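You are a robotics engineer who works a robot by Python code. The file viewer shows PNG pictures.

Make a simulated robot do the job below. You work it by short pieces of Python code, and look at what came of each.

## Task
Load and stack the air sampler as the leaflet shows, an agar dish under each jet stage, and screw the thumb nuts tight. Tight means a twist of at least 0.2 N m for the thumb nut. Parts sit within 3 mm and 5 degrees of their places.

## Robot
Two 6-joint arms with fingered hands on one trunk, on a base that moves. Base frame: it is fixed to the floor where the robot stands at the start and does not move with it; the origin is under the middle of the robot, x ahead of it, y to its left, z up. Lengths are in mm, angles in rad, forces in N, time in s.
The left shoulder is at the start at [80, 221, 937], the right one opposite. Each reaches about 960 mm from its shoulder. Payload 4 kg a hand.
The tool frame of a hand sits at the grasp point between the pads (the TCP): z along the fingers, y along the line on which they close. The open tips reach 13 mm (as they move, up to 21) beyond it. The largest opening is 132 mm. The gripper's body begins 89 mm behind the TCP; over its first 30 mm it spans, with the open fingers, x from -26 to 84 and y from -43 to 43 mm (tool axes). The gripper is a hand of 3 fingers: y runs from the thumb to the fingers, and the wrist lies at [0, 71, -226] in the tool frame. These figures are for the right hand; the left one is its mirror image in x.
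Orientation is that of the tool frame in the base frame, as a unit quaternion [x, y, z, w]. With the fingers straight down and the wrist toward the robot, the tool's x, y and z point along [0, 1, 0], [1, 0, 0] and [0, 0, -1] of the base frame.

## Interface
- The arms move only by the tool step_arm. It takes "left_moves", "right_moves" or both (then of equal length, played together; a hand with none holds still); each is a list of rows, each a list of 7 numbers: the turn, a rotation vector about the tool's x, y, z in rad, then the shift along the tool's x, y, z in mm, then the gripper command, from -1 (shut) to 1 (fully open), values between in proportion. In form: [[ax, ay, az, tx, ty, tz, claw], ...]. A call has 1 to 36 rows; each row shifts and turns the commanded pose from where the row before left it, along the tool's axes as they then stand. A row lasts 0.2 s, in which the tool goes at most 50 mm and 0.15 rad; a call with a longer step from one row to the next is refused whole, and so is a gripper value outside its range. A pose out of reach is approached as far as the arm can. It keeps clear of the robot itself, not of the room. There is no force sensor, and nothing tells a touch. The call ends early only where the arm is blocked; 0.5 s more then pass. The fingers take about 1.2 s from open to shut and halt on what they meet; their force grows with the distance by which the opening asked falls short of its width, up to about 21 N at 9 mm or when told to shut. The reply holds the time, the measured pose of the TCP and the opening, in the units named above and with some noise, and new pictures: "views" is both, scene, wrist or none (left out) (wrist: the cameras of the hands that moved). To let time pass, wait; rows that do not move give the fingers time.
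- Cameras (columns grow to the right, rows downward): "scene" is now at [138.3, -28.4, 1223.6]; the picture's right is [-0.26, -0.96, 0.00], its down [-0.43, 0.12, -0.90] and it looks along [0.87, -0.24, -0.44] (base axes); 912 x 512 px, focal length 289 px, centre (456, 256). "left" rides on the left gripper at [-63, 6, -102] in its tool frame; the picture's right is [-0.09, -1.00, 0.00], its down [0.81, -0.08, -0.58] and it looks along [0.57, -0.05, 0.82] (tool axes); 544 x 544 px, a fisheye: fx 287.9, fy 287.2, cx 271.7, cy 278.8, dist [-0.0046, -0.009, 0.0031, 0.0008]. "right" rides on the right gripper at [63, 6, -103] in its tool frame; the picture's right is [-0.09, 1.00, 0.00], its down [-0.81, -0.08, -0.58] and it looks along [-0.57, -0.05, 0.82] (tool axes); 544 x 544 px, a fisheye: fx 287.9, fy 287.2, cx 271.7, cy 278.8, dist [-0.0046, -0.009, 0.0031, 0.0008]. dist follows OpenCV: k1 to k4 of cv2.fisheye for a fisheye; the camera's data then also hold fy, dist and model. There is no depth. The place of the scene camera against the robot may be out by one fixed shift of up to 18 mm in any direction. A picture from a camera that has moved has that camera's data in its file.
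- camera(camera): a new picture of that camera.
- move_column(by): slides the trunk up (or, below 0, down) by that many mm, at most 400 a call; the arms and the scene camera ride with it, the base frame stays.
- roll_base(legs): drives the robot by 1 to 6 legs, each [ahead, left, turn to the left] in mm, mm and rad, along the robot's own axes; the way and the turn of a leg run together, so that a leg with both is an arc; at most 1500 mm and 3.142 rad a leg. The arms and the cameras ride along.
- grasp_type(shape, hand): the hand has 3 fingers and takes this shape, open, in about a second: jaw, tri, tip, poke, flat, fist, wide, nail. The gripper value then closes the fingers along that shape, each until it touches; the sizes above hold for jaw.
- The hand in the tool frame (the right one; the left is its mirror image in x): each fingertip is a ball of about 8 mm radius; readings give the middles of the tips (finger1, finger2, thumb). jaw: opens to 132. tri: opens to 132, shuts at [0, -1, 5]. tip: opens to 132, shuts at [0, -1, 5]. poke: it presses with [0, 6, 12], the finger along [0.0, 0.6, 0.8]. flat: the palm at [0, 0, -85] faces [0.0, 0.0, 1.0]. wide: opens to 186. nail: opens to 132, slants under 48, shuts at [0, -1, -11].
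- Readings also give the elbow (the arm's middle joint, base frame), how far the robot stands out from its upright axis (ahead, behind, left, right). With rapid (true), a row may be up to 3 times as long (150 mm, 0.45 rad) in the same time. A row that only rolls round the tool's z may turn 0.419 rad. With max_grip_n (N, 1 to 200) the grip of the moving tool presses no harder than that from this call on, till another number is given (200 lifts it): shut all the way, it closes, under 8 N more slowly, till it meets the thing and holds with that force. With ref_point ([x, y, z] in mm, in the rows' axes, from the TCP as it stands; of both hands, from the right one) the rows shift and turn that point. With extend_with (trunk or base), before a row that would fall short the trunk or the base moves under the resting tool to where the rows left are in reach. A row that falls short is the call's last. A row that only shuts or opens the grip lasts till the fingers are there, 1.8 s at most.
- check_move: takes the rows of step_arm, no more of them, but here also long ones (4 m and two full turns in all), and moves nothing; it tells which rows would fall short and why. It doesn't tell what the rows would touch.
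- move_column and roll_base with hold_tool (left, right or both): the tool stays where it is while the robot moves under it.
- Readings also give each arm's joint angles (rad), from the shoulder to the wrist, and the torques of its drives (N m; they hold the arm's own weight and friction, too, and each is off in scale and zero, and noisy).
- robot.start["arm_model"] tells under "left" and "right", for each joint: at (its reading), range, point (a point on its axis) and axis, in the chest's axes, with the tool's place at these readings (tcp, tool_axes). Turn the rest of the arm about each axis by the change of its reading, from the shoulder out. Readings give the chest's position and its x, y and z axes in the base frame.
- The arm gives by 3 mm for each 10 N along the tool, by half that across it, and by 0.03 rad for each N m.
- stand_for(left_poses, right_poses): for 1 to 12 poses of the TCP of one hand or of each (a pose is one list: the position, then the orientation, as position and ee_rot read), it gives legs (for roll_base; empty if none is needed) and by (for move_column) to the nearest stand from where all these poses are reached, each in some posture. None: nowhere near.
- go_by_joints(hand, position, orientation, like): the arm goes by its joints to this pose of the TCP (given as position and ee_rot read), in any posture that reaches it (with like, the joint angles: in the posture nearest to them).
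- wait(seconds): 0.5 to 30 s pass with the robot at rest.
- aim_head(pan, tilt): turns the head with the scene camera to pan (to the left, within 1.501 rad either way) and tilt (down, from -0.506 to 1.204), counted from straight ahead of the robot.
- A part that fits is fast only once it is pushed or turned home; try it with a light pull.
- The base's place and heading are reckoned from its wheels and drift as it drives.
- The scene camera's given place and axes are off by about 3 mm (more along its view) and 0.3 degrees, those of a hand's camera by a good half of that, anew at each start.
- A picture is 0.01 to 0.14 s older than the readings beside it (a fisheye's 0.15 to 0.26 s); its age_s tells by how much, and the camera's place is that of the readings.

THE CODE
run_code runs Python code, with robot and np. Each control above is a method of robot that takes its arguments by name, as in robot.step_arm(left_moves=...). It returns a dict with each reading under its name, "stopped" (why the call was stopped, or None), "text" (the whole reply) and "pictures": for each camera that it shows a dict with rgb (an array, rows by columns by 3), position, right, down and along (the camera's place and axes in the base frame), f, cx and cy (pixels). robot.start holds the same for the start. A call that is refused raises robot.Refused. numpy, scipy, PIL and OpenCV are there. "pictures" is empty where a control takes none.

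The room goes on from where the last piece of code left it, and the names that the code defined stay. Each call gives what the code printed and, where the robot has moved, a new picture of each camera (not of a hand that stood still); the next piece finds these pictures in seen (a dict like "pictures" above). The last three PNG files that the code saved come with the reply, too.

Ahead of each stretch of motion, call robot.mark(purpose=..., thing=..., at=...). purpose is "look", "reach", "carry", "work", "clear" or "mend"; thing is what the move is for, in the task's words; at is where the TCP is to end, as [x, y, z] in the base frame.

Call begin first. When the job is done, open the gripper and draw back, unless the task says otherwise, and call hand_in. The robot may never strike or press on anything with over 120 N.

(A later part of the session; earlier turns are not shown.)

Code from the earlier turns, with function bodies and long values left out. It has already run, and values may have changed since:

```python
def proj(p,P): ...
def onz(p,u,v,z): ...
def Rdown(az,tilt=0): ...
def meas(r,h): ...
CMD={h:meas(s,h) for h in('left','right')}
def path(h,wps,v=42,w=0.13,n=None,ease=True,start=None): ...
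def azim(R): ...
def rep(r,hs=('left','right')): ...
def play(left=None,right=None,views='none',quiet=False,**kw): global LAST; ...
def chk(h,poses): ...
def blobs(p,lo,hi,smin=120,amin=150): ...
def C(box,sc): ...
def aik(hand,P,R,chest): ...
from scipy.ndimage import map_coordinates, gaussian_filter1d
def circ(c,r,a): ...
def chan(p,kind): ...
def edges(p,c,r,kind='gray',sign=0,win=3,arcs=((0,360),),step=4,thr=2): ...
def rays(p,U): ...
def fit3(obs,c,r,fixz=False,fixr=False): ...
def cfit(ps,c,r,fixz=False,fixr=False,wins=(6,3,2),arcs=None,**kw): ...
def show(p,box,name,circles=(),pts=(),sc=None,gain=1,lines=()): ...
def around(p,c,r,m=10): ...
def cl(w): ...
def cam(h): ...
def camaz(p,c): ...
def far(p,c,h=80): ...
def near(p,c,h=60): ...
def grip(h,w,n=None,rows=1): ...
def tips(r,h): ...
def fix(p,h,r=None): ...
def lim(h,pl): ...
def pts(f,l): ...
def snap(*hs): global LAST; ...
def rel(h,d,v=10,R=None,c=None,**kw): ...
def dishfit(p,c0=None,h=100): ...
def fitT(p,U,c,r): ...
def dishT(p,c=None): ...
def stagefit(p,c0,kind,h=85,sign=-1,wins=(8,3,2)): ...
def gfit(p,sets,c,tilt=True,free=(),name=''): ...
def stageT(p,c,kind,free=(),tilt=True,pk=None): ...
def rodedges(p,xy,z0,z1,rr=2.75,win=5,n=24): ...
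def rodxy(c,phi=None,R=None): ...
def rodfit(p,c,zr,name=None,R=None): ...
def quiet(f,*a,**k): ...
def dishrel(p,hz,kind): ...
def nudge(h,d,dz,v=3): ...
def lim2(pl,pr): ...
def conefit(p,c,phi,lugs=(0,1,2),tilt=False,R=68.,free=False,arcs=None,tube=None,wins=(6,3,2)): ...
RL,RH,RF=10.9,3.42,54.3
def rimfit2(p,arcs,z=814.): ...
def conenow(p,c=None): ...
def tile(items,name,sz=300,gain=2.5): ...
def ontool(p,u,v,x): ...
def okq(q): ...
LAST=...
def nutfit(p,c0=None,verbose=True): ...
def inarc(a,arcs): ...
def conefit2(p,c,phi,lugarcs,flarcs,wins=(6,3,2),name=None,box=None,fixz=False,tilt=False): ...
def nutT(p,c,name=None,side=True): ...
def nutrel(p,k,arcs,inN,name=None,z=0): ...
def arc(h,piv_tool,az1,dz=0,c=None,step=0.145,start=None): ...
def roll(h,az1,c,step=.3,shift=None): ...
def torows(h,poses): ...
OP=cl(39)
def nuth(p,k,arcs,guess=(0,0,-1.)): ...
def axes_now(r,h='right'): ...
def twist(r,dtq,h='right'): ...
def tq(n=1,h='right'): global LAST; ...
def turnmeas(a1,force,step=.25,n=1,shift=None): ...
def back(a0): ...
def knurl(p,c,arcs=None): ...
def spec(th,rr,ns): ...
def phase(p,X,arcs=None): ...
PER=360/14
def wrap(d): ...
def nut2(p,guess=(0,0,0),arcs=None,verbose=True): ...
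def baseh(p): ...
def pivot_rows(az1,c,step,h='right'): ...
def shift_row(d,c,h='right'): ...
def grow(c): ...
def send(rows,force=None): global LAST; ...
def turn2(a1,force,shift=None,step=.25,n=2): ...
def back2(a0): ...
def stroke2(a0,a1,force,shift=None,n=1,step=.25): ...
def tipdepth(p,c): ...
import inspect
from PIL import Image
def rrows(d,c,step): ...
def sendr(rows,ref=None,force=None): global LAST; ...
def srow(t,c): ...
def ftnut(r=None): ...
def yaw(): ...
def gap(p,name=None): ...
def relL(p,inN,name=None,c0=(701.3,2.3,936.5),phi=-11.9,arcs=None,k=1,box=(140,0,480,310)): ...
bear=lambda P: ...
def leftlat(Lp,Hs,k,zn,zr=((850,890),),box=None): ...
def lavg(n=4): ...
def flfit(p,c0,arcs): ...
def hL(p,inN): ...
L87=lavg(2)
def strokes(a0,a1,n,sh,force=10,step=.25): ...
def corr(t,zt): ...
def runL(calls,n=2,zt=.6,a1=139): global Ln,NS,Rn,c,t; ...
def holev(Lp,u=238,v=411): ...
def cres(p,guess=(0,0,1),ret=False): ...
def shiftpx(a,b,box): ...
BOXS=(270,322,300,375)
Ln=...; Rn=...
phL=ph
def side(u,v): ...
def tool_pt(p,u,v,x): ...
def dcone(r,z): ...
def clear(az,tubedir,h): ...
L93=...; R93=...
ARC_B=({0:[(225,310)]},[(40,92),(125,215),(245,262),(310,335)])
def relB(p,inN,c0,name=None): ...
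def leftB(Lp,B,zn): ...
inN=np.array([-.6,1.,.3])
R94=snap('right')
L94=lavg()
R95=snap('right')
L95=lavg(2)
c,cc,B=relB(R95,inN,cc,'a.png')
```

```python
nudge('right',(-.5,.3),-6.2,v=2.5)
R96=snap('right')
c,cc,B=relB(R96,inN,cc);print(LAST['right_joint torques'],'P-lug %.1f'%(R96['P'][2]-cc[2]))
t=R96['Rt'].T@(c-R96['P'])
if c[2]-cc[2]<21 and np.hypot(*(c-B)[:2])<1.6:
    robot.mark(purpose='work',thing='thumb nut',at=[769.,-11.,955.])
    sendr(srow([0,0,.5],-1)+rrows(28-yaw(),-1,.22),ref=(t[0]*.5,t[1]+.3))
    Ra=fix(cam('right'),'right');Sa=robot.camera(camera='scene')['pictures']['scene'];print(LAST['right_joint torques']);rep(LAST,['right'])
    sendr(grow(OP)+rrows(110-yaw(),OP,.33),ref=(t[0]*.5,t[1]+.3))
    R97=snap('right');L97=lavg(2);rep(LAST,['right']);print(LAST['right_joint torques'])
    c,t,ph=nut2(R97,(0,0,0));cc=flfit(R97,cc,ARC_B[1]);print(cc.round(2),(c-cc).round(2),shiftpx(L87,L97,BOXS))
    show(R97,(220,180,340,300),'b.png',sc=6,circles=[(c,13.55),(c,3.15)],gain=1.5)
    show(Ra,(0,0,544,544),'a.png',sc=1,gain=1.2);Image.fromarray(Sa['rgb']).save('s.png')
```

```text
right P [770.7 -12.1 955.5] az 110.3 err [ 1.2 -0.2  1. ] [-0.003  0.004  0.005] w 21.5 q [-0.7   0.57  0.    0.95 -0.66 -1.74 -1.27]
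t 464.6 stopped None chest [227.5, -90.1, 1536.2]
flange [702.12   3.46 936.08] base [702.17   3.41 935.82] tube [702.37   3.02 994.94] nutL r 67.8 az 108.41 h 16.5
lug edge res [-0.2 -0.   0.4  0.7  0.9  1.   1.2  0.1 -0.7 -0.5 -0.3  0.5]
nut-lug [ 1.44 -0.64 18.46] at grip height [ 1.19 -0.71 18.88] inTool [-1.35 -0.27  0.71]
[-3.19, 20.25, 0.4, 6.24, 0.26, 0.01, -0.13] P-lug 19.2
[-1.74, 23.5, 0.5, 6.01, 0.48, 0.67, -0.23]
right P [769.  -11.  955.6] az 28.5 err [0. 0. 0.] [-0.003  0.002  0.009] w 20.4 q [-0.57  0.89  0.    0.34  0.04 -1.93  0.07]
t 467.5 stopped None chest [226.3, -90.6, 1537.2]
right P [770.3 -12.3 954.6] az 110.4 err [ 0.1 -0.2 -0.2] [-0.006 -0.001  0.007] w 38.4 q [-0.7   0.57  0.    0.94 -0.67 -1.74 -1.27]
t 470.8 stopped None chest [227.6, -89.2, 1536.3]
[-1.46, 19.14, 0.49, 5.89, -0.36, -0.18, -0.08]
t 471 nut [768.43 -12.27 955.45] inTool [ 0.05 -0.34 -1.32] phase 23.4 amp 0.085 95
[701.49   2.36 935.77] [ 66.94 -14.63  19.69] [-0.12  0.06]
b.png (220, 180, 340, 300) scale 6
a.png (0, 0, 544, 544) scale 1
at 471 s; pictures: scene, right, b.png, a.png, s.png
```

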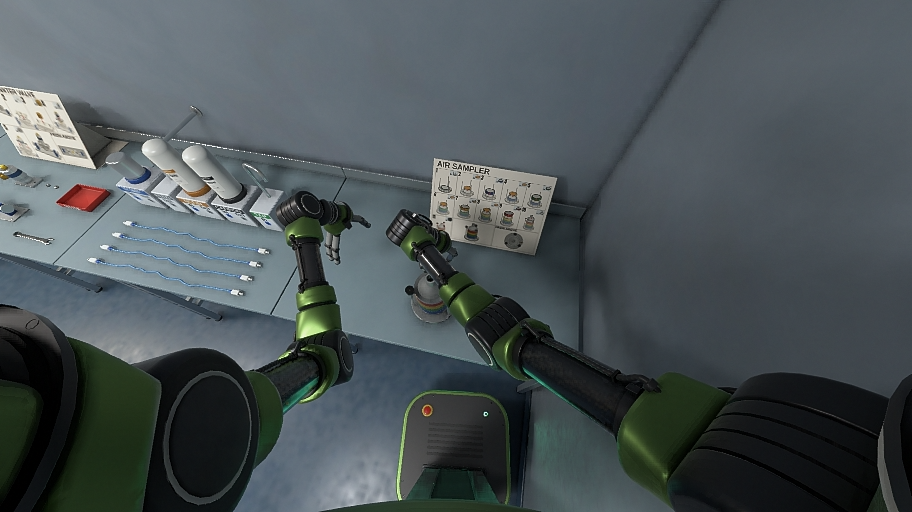

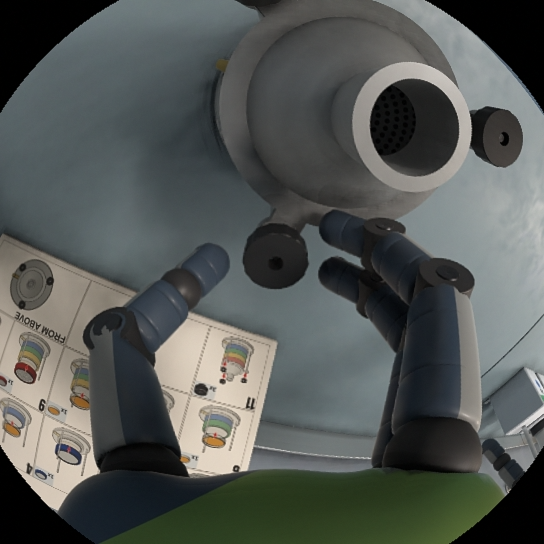

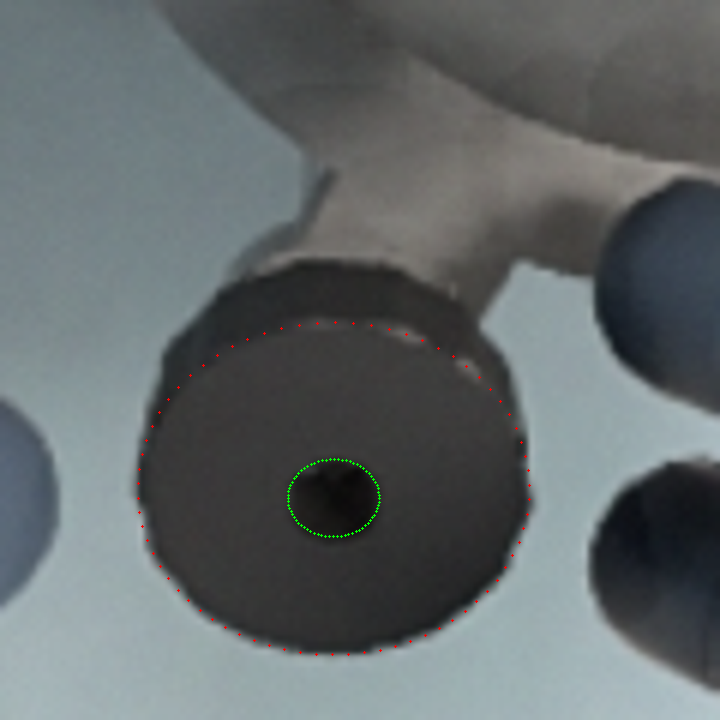

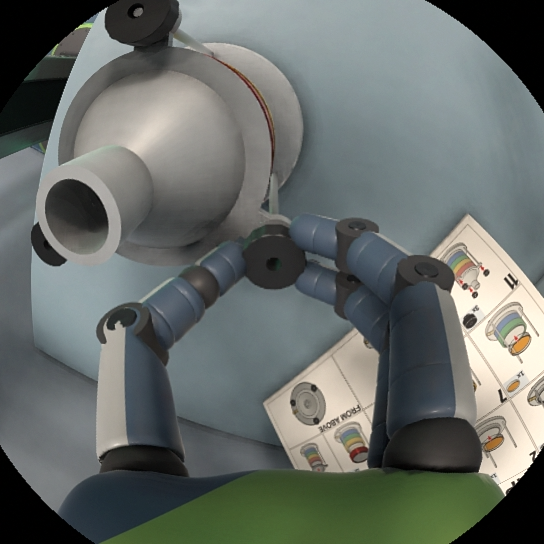

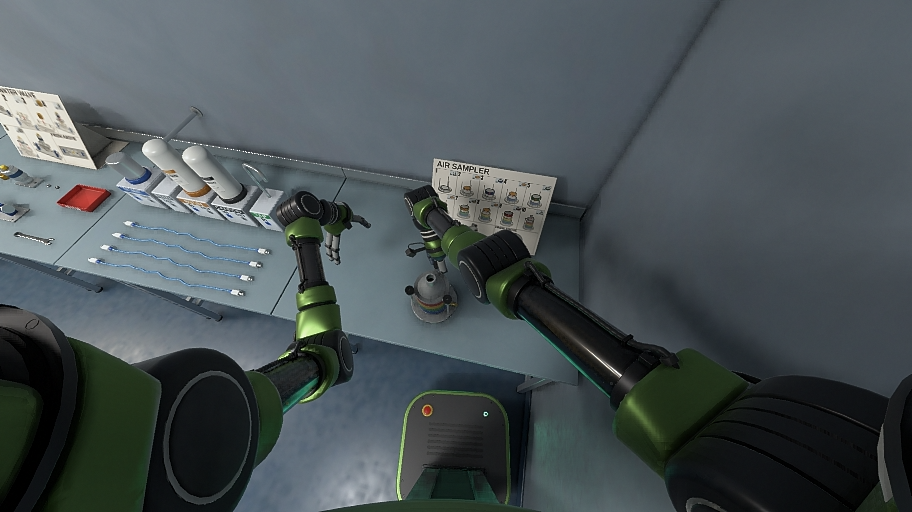

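```python
NB=1;LOGB=[]
def runB(calls,n=2,zt=.6,a1=27):
    global c,t,NB,Rn,Ln,cc,ph
    for i in range(calls):
        e=corr(t,zt);e[2]=max(e[2],0);r=strokes(110,a1,n,e);NB+=n
        if r['stopped']: break
        Rn=snap('right');Ln=fix(cam('left'),'left');c,t,ph=nut2(Rn,(0,0,.6),verbose=False)
        cc=flfit(Rn,cc,ARC_B[1]);v=c[:2]-cc[:2]
        print(NB,'t %.0f'%LAST['time'],'sh',e.round(1),'inTool',t.round(1),'h %.2f'%(c[2]-cc[2]),'cone',cc.round(1),'az %.1f'%np.degrees(np.arctan2(v[1],v[0])),'ph',ph,'stack',shiftpx(L87,Ln,BOXS),'yaw %.1f'%azim(Rn['Rt']));LOGB.append((NB,Rn,Ln,c,cc))
        if np.hypot(t[0],t[1])>4: print('off centre');break
robot.mark(purpose='work',thing='thumb nut',at=[769.,-11.,954.])
runB(4,zt=.6)
for l in LOGB:
    try: print(l[0],cres(l[1]))
    except Exception as e: print(e)
show(Rn,(220,180,340,300),'b.png',sc=6,circles=[(c,13.55),(c,3.15)],gain=1.5)
```

```text
3 t 481 sh [0. 0. 0.] inTool [ 1.5 -0.6 -1. ] h 20.03 cone [700.9   2.8 935.9] az -12.6 ph 25.2 stack [-0.01  0.07] yaw 110.7
5 t 492 sh [ 0.9 -0.3  0. ] inTool [-1.  -0.4  0.5] h 19.04 cone [701.    2.2 935.3] az -12.4 ph 23.1 stack [-0.08  0.03] yaw 110.7
7 t 503 sh [-1.2 -0.1  0. ] inTool [ 0.1 -0.   0.3] h 18.30 cone [701.9   2.8 935.4] az -12.5 ph 16.6 stack [-0.02  0.01] yaw 110.8
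9 t 514 sh [0. 0. 0.] inTool [0.6 0.2 0.6] h 18.44 cone [701.9   3.  934.3] az -12.5 ph 21.9 stack [-0.01  0.04] yaw 111.0
3 crescent 6.15 tan 0.607 depth 8.24 (lo 9 tip 30 top 33)
5 crescent 6.10 tan 0.616 depth 8.03 (lo 15 tip 38 top 32)
7 crescent 4.30 tan 0.615 depth 5.12 (lo 10 tip 36 top 32)
9 crescent 3.85 tan 0.605 depth 4.46 (lo 10 tip 39 top 31)
b.png (220, 180, 340, 300) scale 6
at 514 s; pictures: scene, b.png
```

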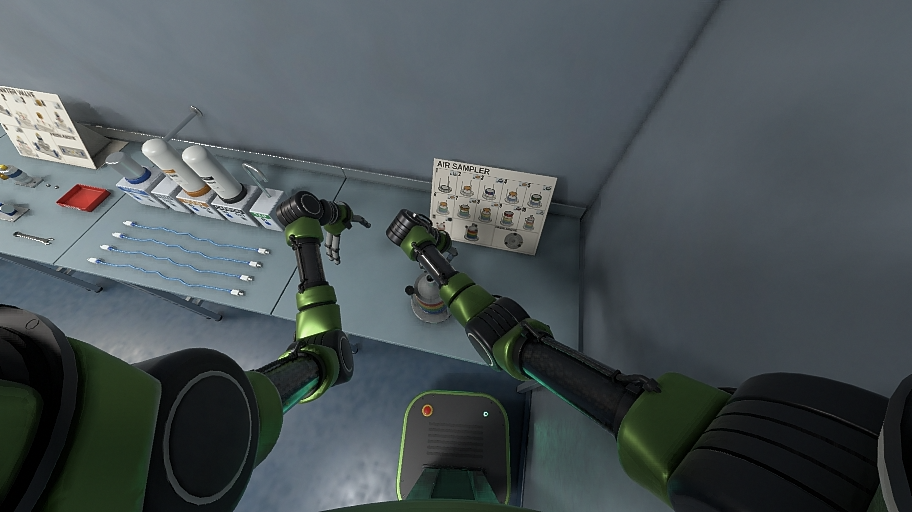

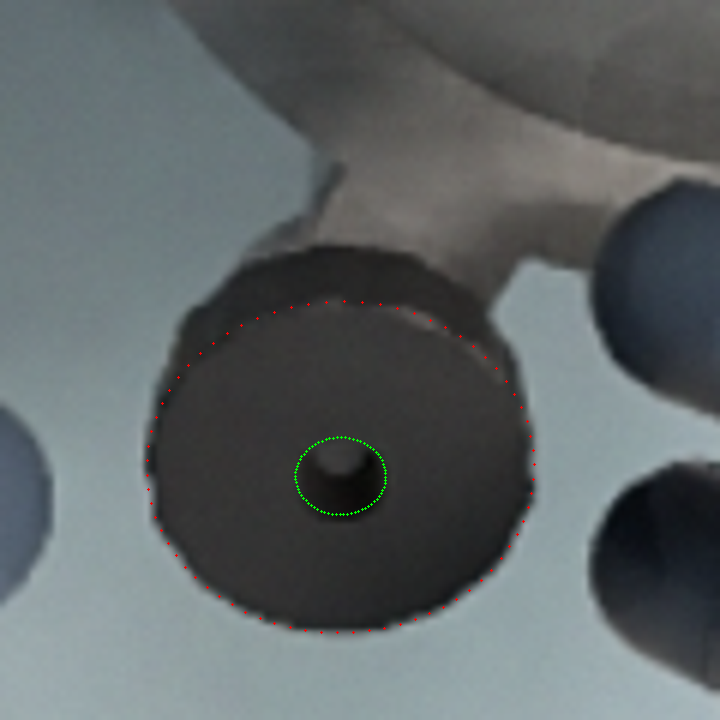

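```python
robot.mark(purpose='work',thing='thumb nut',at=[769.,-11.,953.5])
runB(4,zt=1.1)
for l in LOGB[-4:]:
    print(l[0],cres(l[1]),gap(l[2]));tipdepth(l[1],l[3])
show(Rn,(220,180,340,300),'b.png',sc=6,circles=[(c,13.55),(c,3.15)],gain=1.5)
show(Ln,(215,340,360,445),'c.png',sc=7,gain=1.5)
```

```text
11 t 524 sh [0. 0. 0.] inTool [ 0.1 -0.1  0.7] h 17.66 cone [700.5   3.8 935.7] az -12.4 ph 22.6 stack [-0.    0.12] yaw 110.9
13 t 534 sh [0. 0. 0.] inTool [0.4 0.2 1.3] h 17.41 cone [701.6   4.9 936.2] az -12.5 ph 0.0 stack [0.   0.08] yaw 110.7
15 t 545 sh [0. 0. 0.] inTool [ 0.2 -0.2  1.6] h 17.01 cone [702.1   2.  936.2] az -12.4 ph 0.5 stack [-0.01  0.12] yaw 110.9
17 t 556 sh [0. 0. 0.] inTool [ 1.4 -0.1  2.6] h 16.86 cone [701.4   2.7 936.1] az -12.6 ph 25.0 stack [ 0. -0.] yaw 111.0
11 crescent 3.45 tan 0.603 depth 3.81 (lo 10 tip 46 top 30) 0.08
   tip 3.57 below top (r 1.64)
13 crescent 3.45 tan 0.604 depth 3.81 (lo 10 tip 53 top 33) 0.13
   tip 3.43 below top (r 1.77)
15 crescent 3.25 tan 0.602 depth 3.49 (lo 12 tip 56 top 34) 0.15
   tip 3.58 below top (r 2.05)
17 crescent 2.90 tan 0.578 depth 3.03 (lo 11 tip 63 top 35) 0.02
   tip 3.29 below top (r 2.24)
b.png (220, 180, 340, 300) scale 6
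c.png (215, 340, 360, 445) scale 7
at 556 s; pictures: scene, b.png, c.png
```

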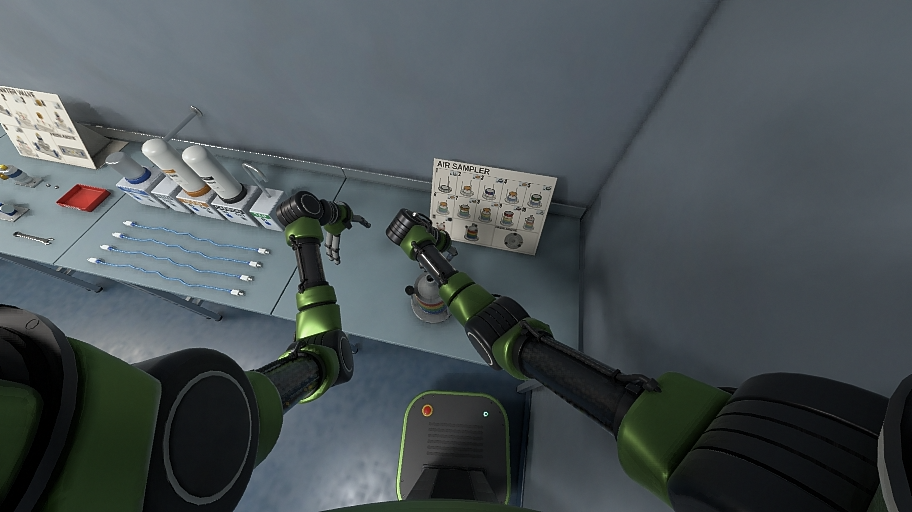

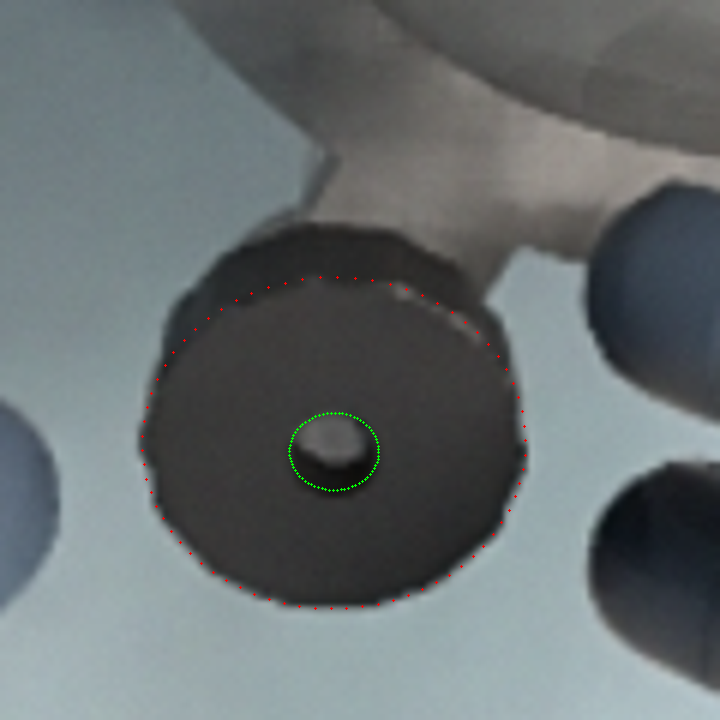

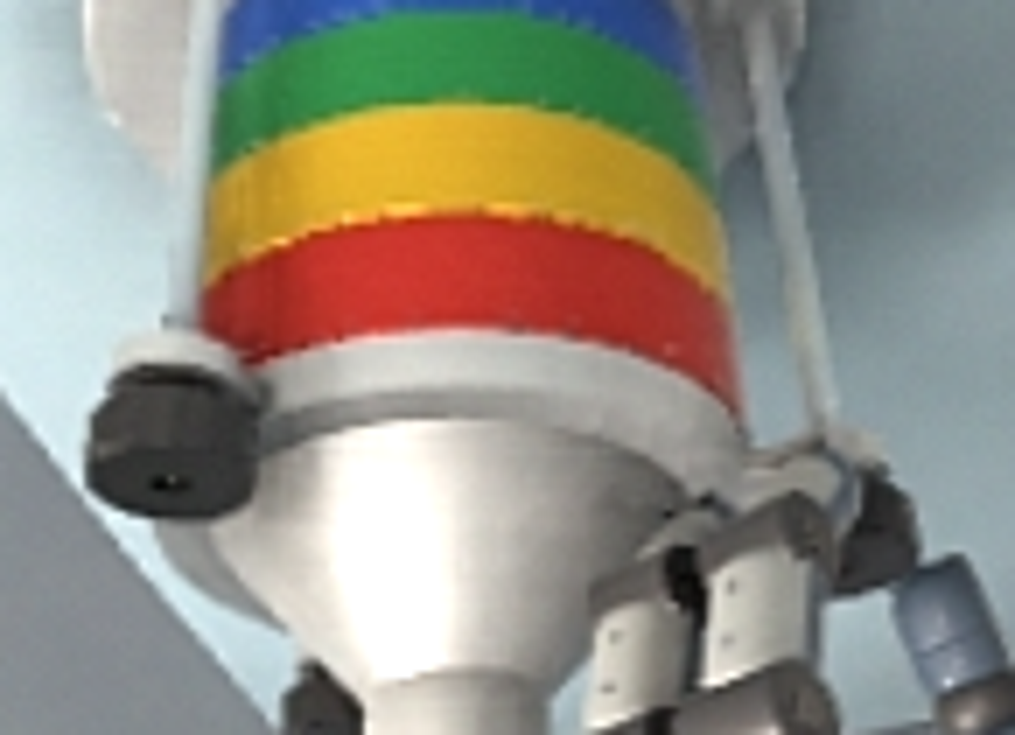

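```python
def depth(n=3):
    ps=[Rn]+[fix(cam('right'),'right') for i in range(n)];pm=dict(ps[0]);pm['rgb']=np.mean([p['rgb'] for p in ps],0)
    g=pm['Rt'].T@(c-pm['P']);d=cres(pm,g,True);d2=quiet(tipdepth,pm,nut2(pm,g,verbose=False)[0]);print('depth %.2f / %.2f'%(d,d2));return d
depth()
runB(1,n=1,zt=1.0);d=depth()
if d>2.62:
    runB(1,n=1,zt=1.0);d=depth()
print(gap(Ln),LAST['right_joint torques'])
show(Rn,(220,180,340,300),'b.png',sc=6,circles=[(c,13.55),(c,3.15)],gain=1.5)
```

```text
depth 3.03 / 3.32
18 t 563 sh [1.6 0.2 1. ] inTool [-1.4 -0.1  2.5] h 16.11 cone [700.8   2.5 935.9] az -12.4 ph 21.1 stack [ 0.   -0.05] yaw 111.0
depth 2.53 / 2.91
0.06 [-1.45, 19.81, 0.35, 5.47, -0.35, -0.13, -0.06]
b.png (220, 180, 340, 300) scale 6
at 563 s; pictures: scene, b.png
```

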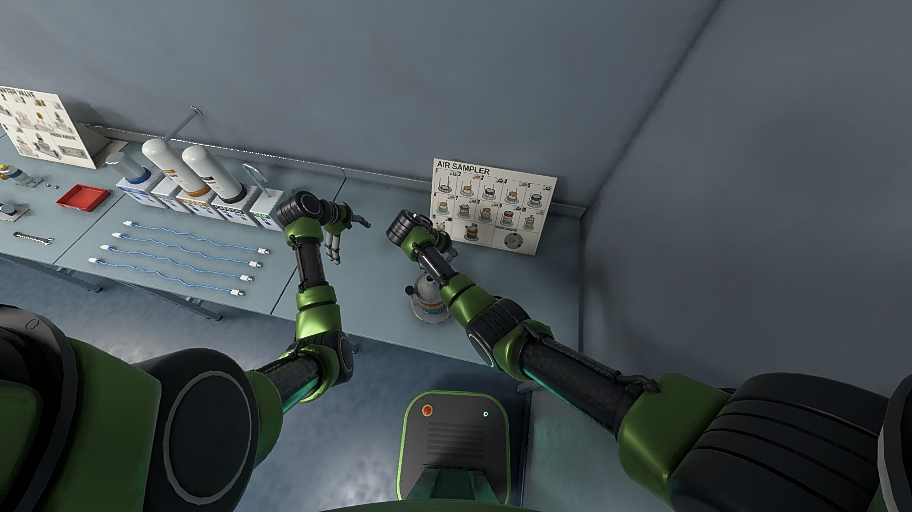

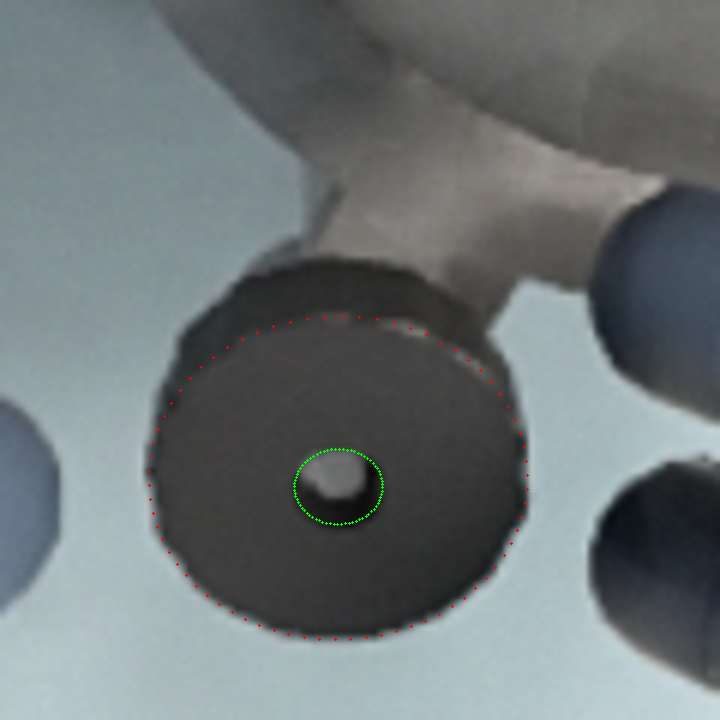

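```python
BOXR=(232,335,256,385)   # rod L and the stack's left edge
def moved(ref,p): return np.r_[shiftpx(ref,p,BOXS),shiftpx(ref,p,BOXR)]
def tstroke(a1,nst,force=200,zt=.8,thr=.5,n=3):
    global c,t,ph,Rn,Ln,Rh
    e=corr(t,zt);ref=fix(cam('left'),'left');ph0=ph;a0=yaw()
    sendr((srow(e,OP)+srow([0,0,0],OP) if np.abs(e).max()>0 else [])+grow(-1),force=force);print('grip',LAST['right_fingertips'],LAST['right_joint torques'])
    mv=False
    for a in np.linspace(a0,a1,nst+1)[1:]:
        r=sendr(rrows(a-yaw(),-1,.2),ref=(.2,0.))
        m=moved(ref,fix(cam('left'),'left'));print('  yaw %.0f meas %.1f'%(a,azim(meas(LAST,'right')[1])),'moved',m,LAST['right_joint torques'])
        if np.abs(m).max()>thr or r['stopped']: mv=True;break
    t1=tq(n);Rh=fix(cam('right'),'right');ft=LAST['right_fingertips'];r1=LAST
    sendr(grow(OP));t0=tq(n);Rn=fix(cam('right'),'right');Ln=fix(cam('left'),'left')
    M=np.linalg.solve(axes_now(LAST)[4:],(t1-t0)[4:])
    print('held',t1[4:].round(2),'free',t0[4:].round(2),'twist %.2f'%twist(LAST,t1-t0),'side ~%.1f N'%(np.hypot(*M[:2])/.23),ft,'moved',moved(ref,Ln))
    c,t,ph=nut2(Rn,(0,0,1));print('hand turned %.1f, expected phase %.1f, seen %.1f'%(a0-yaw(),(ph0-(a0-yaw()))%PER,ph));return mv
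def back(a0):
    global c,t,ph,Rn,Ln
    sendr(rrows(a0-yaw(),OP,.33),ref=t);Rn=snap('right');Ln=fix(cam('left'),'left');c,t,ph=nut2(Rn,(0,0,1))
robot.mark(purpose='work',thing='thumb nut',at=[769.,-11.,953.])
mv=tstroke(27,3);depth();print(gap(Ln))
show(Rh,(180,150,380,330),'b.png',sc=4,gain=1.5)
```

```text
grip [[11.7, 16.6, 4.7], [-11.7, 16.2, 4.7], [-0.7, -20.8, 3.6]] [-1.08, 19.71, 0.36, 5.84, -0.51, -0.24, -0.15]
  yaw 82 meas 83.5 moved [ 0. -0.  0.  0.] [-1.29, 21.71, 0.66, 5.58, -0.08, -0.19, -0.03]
  yaw 55 meas 55.7 moved [0.01 0.01 0.2  0.13] [-0.64, 22.1, 0.53, 4.75, -0.24, -0.27, 0.04]
  yaw 27 meas 27.9 moved [ 0.   -0.02  0.1   0.06] [-1.81, 24.69, 0.43, 6.2, 0.48, 0.17, -0.18]
held [ 0.54  0.29 -0.23] free [ 0.14 -0.48 -0.1 ] twist 0.05 side ~3.7 N [[12.2, 13.5, 3.8], [-12.6, 12.3, 3.8], [-0.3, -19.4, 2.9]] moved [0.   0.   0.   0.03]
t 574 nut [766.78 -11.64 951.88] inTool [ 0.23 -2.29 -0.5 ] phase 14.4 amp 0.087 95
hand turned 83.0, expected phase 15.2, seen 14.4
depth 2.61 / 2.64
0.09
b.png (180, 150, 380, 330) scale 4
at 574 s; pictures: scene, right, b.png
```

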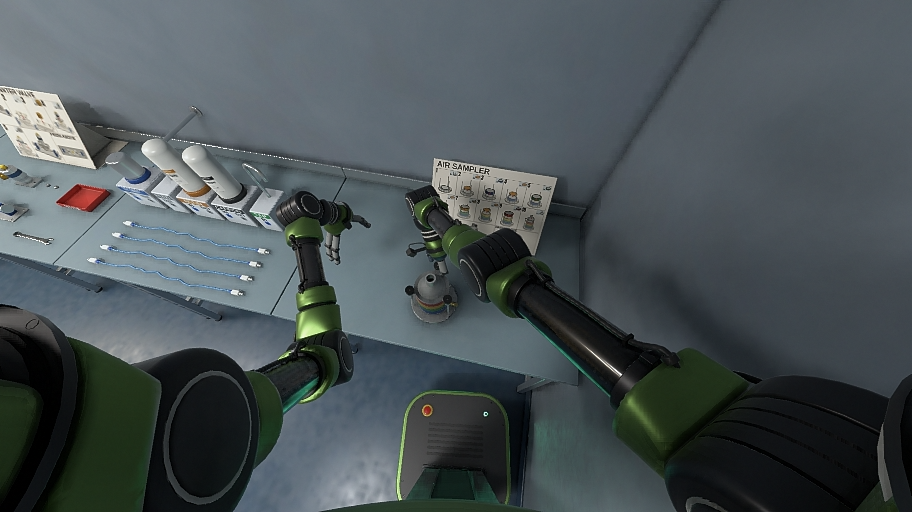

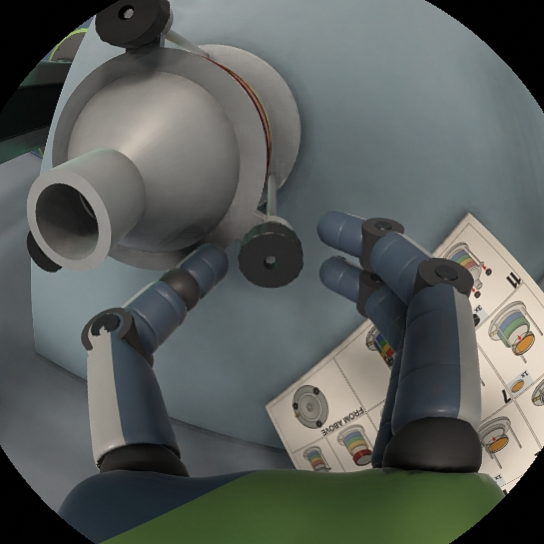

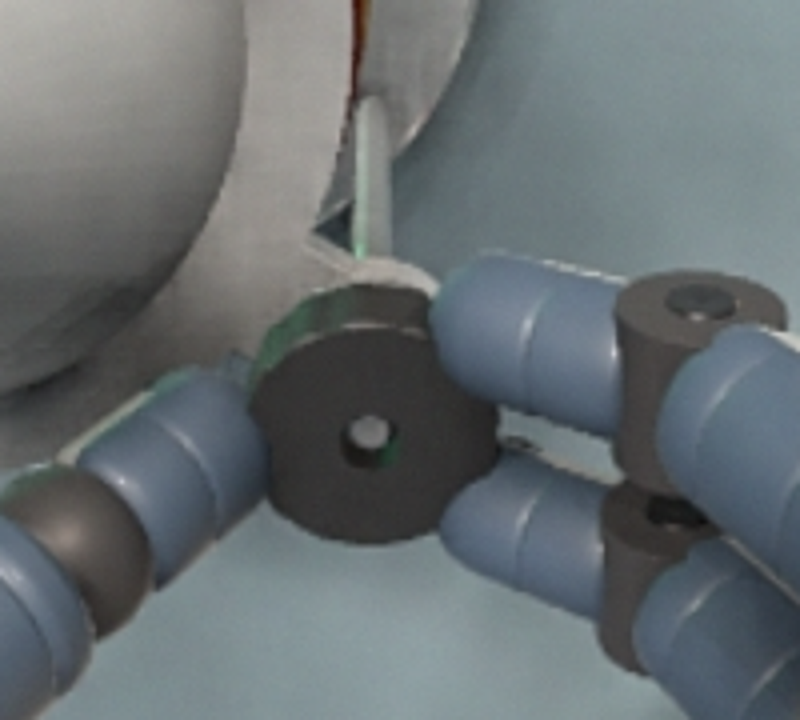

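```python
back(110)
mv=tstroke(27,4,zt=.3);depth();print(gap(Ln))
show(Rh,(180,150,380,330),'b.png',sc=4,gain=1.5)
show(Ln,(215,300,360,445),'c.png',sc=6,gain=1.3)
```

```text
t 576 nut [768.28 -12.36 951.27] inTool [-2.64 -1.87  1.42] phase 15.0 amp 0.104 95
grip [[12.3, 16.3, 5.1], [-11.9, 15.2, 5.3], [0.1, -17.6, 4.1]] [-2.67, 22.05, 0.42, 7.0, -0.16, 0.25, 0.04]
  yaw 89 meas 90.0 moved [-0.    0.11 -0.01 -0.04] [-2.47, 23.26, 0.42, 6.28, 0.14, -0.01, 0.01]
  yaw 69 meas 69.7 moved [ 0.01 -0.05  0.01  0.02] [-0.58, 24.92, 0.5, 6.45, -0.41, 0.29, 0.28]
  yaw 48 meas 48.9 moved [-0.    0.06  0.    0.01] [-1.09, 25.91, 0.51, 6.54, -0.06, 0.18, 0.09]
  yaw 27 meas 28.2 moved [0.   0.01 0.01 0.04] [-0.13, 25.39, 0.76, 6.09, -0.22, 0.39, 0.15]
held [-0.3   0.34  0.15] free [ 0.14 -0.49 -0.11] twist 0.13 side ~4.1 N [[11.3, 14.9, 5.1], [-11.5, 15.0, 5.4], [0.1, -17.6, 4.1]] moved [ 0.    0.01 -0.03  0.16]
t 587 nut [766.96 -10.03 952.11] inTool [ 0.61 -2.06 -1.11] phase 13.4 amp 0.072 96
hand turned 83.0, expected phase 9.1, seen 13.4
depth 2.43 / 2.83
0.02
b.png (180, 150, 380, 330) scale 4
c.png (215, 300, 360, 445) scale 6
at 587 s; pictures: scene, b.png, c.png
```

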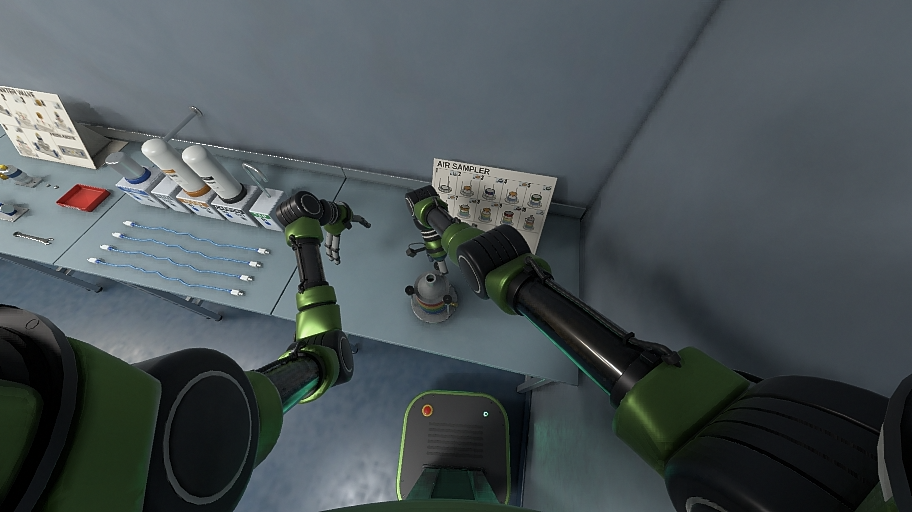

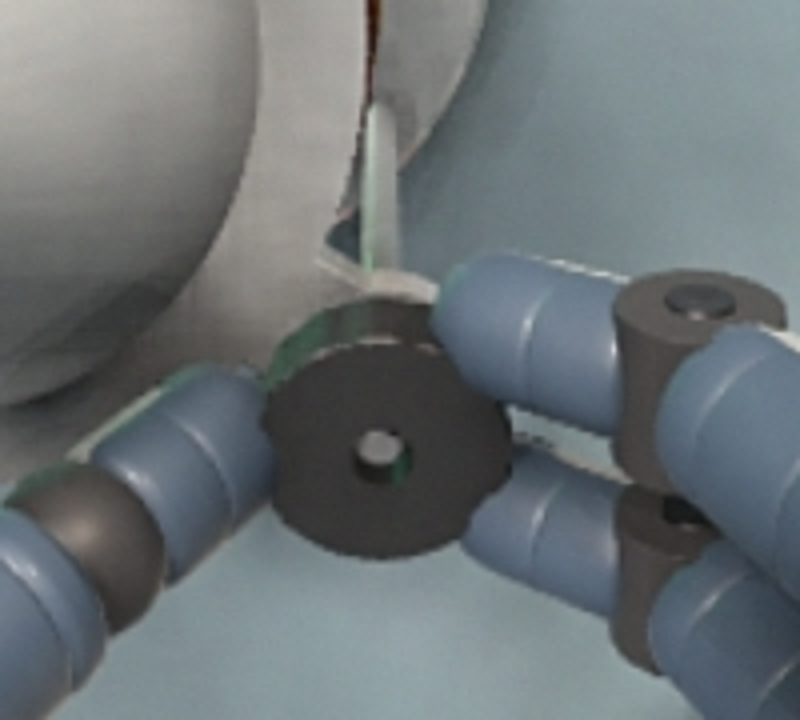

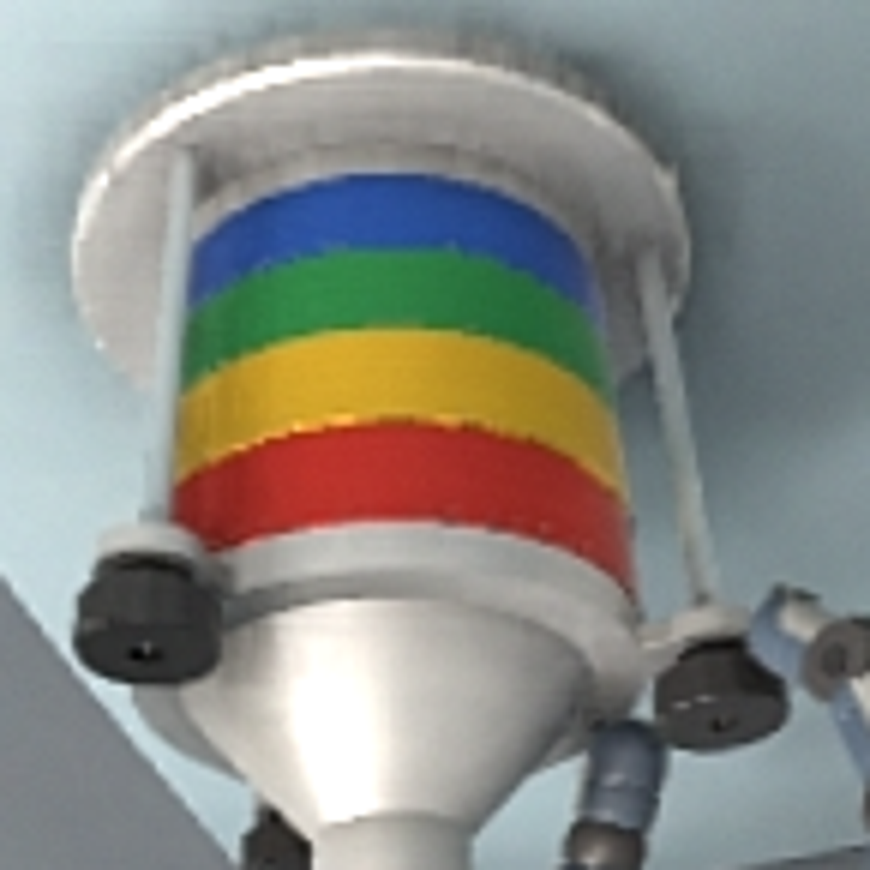

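```python
def back(a0,ref=(.2,0.)):
    global c,t,ph,Rn,Ln
    sendr(rrows(a0-yaw(),OP,.33),ref=ref);Rn=snap('right');Ln=fix(cam('left'),'left');c,t,ph=nut2(Rn,(0,0,1))
src=inspect.getsource(tstroke).replace('ref=(.2,0.)','ref=REF');exec(src);REF=(.9,.7)
back(108)
mv=tstroke(28,5,zt=.3);depth();print(gap(Ln))
show(Rh,(180,150,380,330),'b.png',sc=4,gain=1.5)
show(Ln,(215,300,360,445),'c.png',sc=6,gain=1.3)
```

```text
t 589 nut [768.37 -11.52 950.97] inTool [-0.55 -0.48  0.51] phase 11.3 amp 0.074 95
grip [[12.6, 16.3, 4.8], [-11.5, 14.6, 6.0], [0.2, -19.1, 4.6]] [-1.59, 20.59, 0.57, 6.06, -0.28, 0.01, -0.06]
  yaw 92 meas 93.1 moved [-0.03  0.02 -0.06 -0.3 ] [-1.9, 23.84, 0.45, 6.94, -0.12, -0.22, 0.02]
  yaw 76 meas 77.3 moved [ 0.   -0.   -0.01 -0.06] [-2.49, 24.09, 0.44, 6.17, 0.25, -0.48, -0.08]
  yaw 60 meas 61.0 moved [ 0.07 -0.38  0.   -0.07] [-2.75, 23.74, 0.48, 6.51, 0.62, -0.13, -0.1]
  yaw 44 meas 45.2 moved [ 0.02 -0.47  0.07  0.  ] [-2.02, 26.24, 0.42, 7.16, 0.1, 0.47, 0.14]
  yaw 28 meas 29.3 moved [ 0.02 -0.5   0.04 -0.61] [-1.41, 27.29, 0.6, 7.45, 0.55, 0.69, 0.03]
held [ 0.74  0.73 -0.12] free [ 0.14 -0.5  -0.11] twist 0.25 side ~5.7 N [[12.0, 16.0, 4.6], [-11.9, 13.7, 3.9], [0.1, -18.0, 4.7]] moved [ 0.01 -0.04  0.    0.  ]
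t 602 nut [767.84  -9.93 951.55] inTool [ 0.73 -2.6  -0.52] phase 17.2 amp 0.125 95
hand turned 80.0, expected phase 8.4, seen 17.2
depth 2.29 / 2.52
0.01
b.png (180, 150, 380, 330) scale 4
c.png (215, 300, 360, 445) scale 6
at 602 s; pictures: scene, b.png, c.png
```

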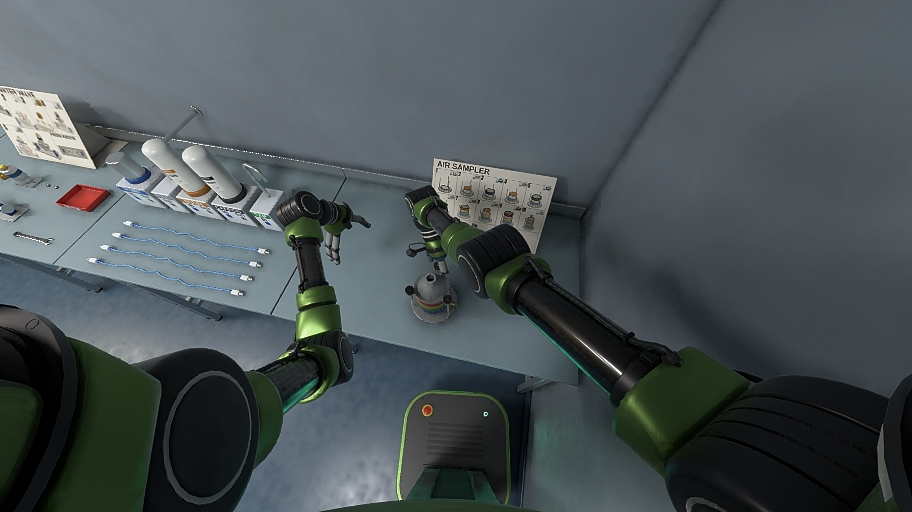

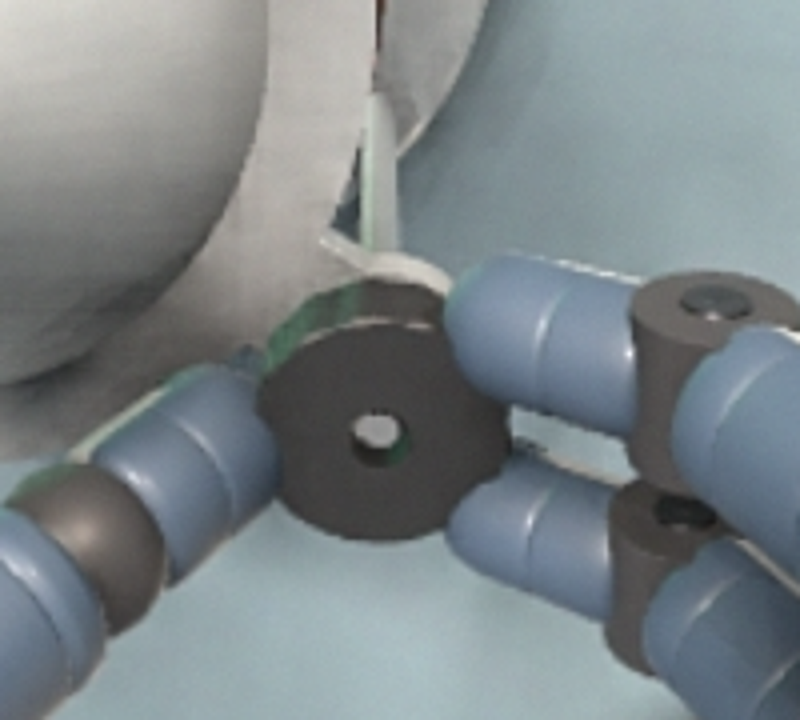

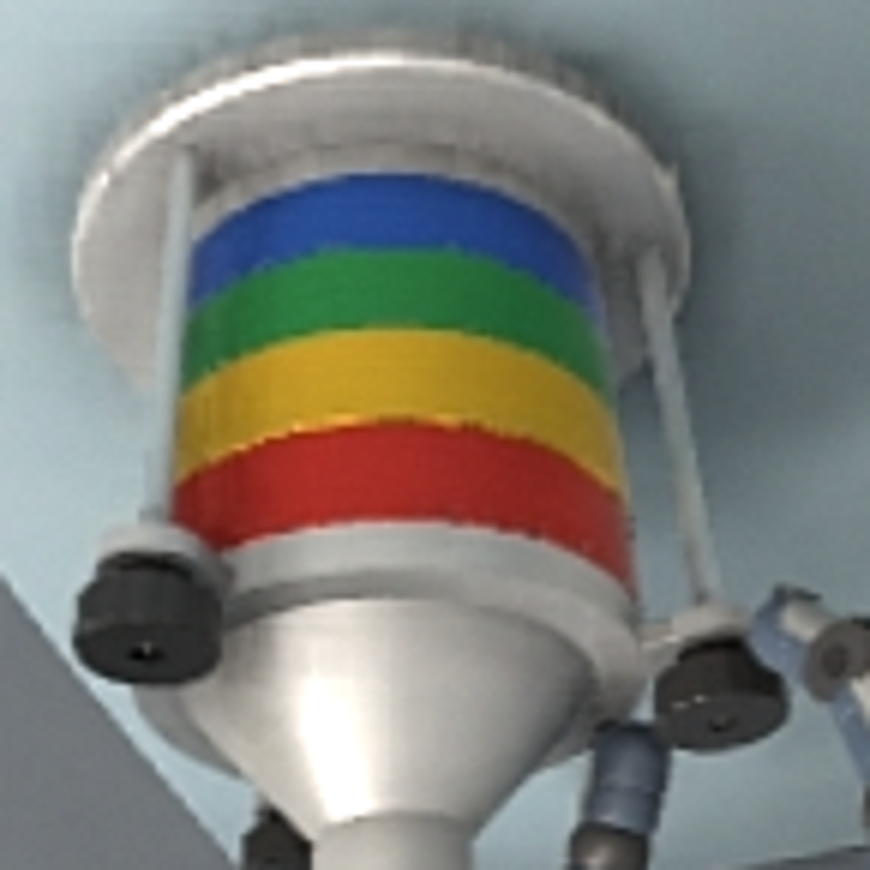

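```python
REF=(.4,.2)
back(108)
mv=tstroke(63,3,zt=.3,thr=1.0);depth();print(gap(Ln))
show(Rh,(180,150,380,330),'b.png',sc=4,gain=1.5)
show(Ln,(215,300,360,445),'c.png',sc=6,gain=1.3)
```

```text
t 604 nut [768.11 -13.1  951.85] inTool [-0.55 -0.32  0.27] phase 19.7 amp 0.085 95
grip [[11.9, 16.1, 4.6], [-11.9, 16.2, 3.7], [-0.2, -16.6, 2.9]] [-2.25, 21.39, 0.62, 6.76, -0.34, 0.19, 0.01]
  yaw 93 meas 94.7 moved [ 0.01 -0.06 -0.    0.11] [-1.57, 22.74, 0.49, 6.32, -0.04, -0.27, 0.08]
  yaw 78 meas 79.2 moved [ 0.17 -0.15  0.08  0.23] [-1.77, 23.86, 0.7, 7.1, -0.27, -0.05, 0.36]
  yaw 63 meas 64.7 moved [ 0.   -0.   -0.   -0.02] [-0.92, 25.99, 0.46, 6.89, -0.13, 0.5, 0.4]
held [-0.2   0.43  0.4 ] free [-0.1  -0.44 -0.1 ] twist 0.35 side ~4.3 N [[11.7, 14.9, 4.6], [-12.1, 15.9, 5.4], [0.2, -18.3, 2.7]] moved [-0.   -0.08  0.01  0.08]
t 613 nut [768.06 -11.38 950.76] inTool [ 0.65 -0.95 -0.17] phase 14.9 amp 0.109 95
hand turned 45.0, expected phase 0.4, seen 14.9
depth 2.79 / 2.99
0.0
b.png (180, 150, 380, 330) scale 4
c.png (215, 300, 360, 445) scale 6
at 613 s; pictures: scene, right, b.png, c.png
```

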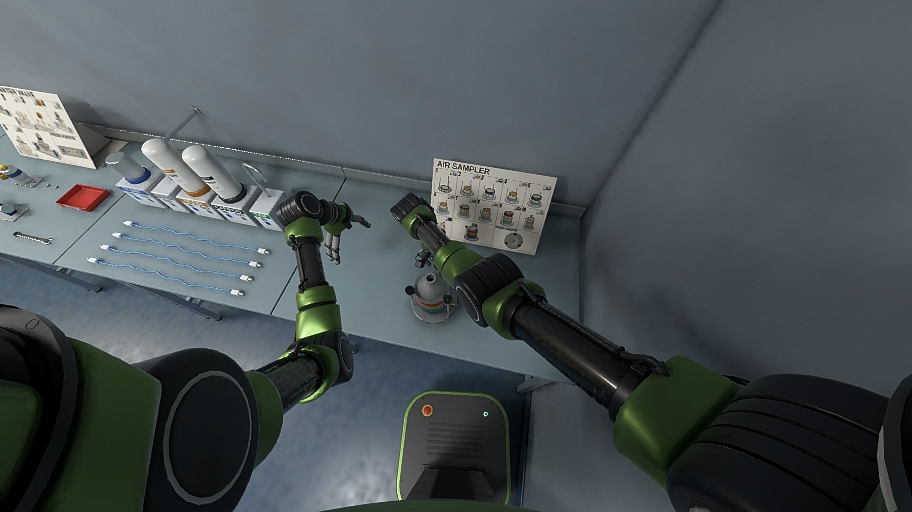

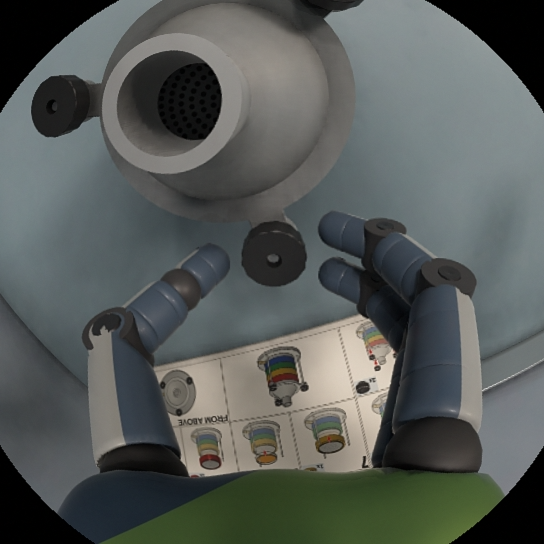

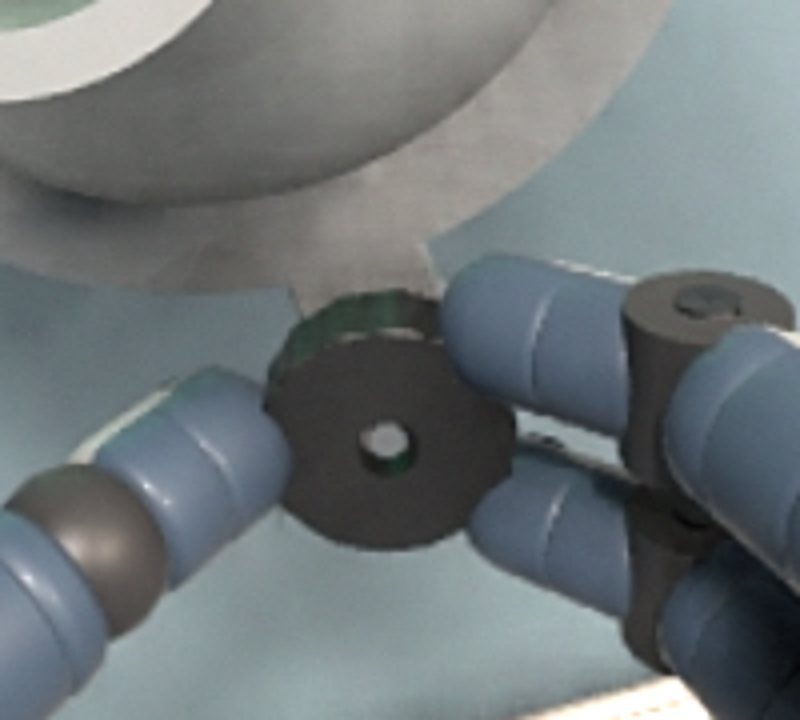

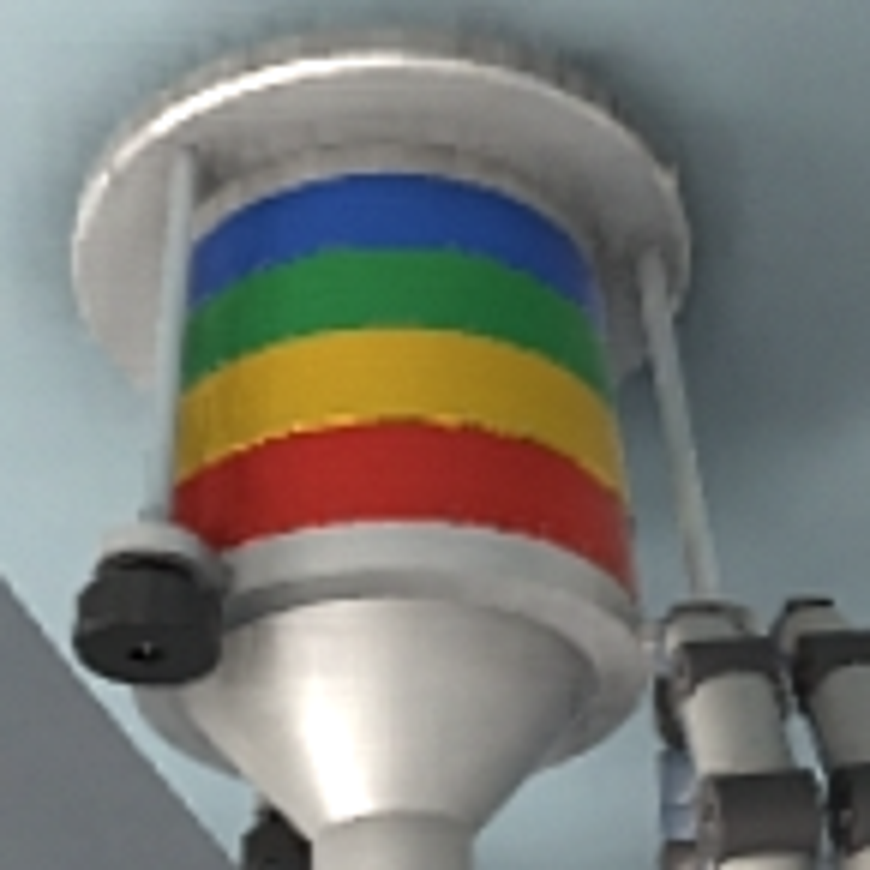

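```python
phB=ph
CEN=np.array([701.8,3.5])
def around(az0,az1,yaw1,z=974,r=70,w=44):
    P0=CMD['right'][0].copy();y0=yaw();n=max(2,int(abs(az1-az0)/30));wps=[(P0+[0,0,z-4-P0[2]],None,cl(42))]
    for s in np.linspace(0,1,n+1)[1:]:
        a=np.radians(az0+(az1-az0)*s);rr=68+(r+6-68)*np.sin(np.pi*s)
        wps.append(([CEN[0]+rr*np.cos(a),CEN[1]+rr*np.sin(a),z+5*np.sin(np.pi*s)],Rdown(y0+(yaw1-y0)*s),cl(w)))
    return path('right',wps,v=30,w=.14)
pl=around(-12.3,108.3,212);print(len(pl))
print(min(clear(azim(R),np.degrees(np.arctan2(*(CEN-P[:2])[::-1])),P[2]-936)[0] for P,R,_ in pl))
if lim('right',pl):
    robot.mark(purpose='reach',thing='thumb nut',at=[680.5,68.,953.])
    play(right=pl);Rn=snap('right')
    c,t,ph=nut2(Rn,Rn['Rt'].T@(np.array([680.3,68.3,952])-Rn['P']));print(phL)
    show(Rn,(180,150,380,330),'b.png',sc=4,gain=1.5,circles=[(c,13.55)])
```

```text
21
21.7
qmin [-0.85  0.23  0.    0.63 -0.7  -2.01 -2.84] qmax [-0.63  0.76  0.    1.51 -0.19 -1.06 -0.52]
every row is in reach
right P [679.1  66.8 974.9] az 212.6 err [-1.349 -1.261  0.9  ] [-0.003 -0.005  0.011] w 45.7 q [-0.83  0.22  0.    1.52 -0.19 -1.07 -2.86]
t 617.9 stopped None chest [227.5, -89.5, 1536.1]
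t 618 nut [679.91  69.49 951.54] inTool [-2.33 -3.07 22.63] phase 11.4 amp 0.15 95
10.6
b.png (180, 150, 380, 330) scale 4
at 618 s; pictures: scene, right, b.png
```

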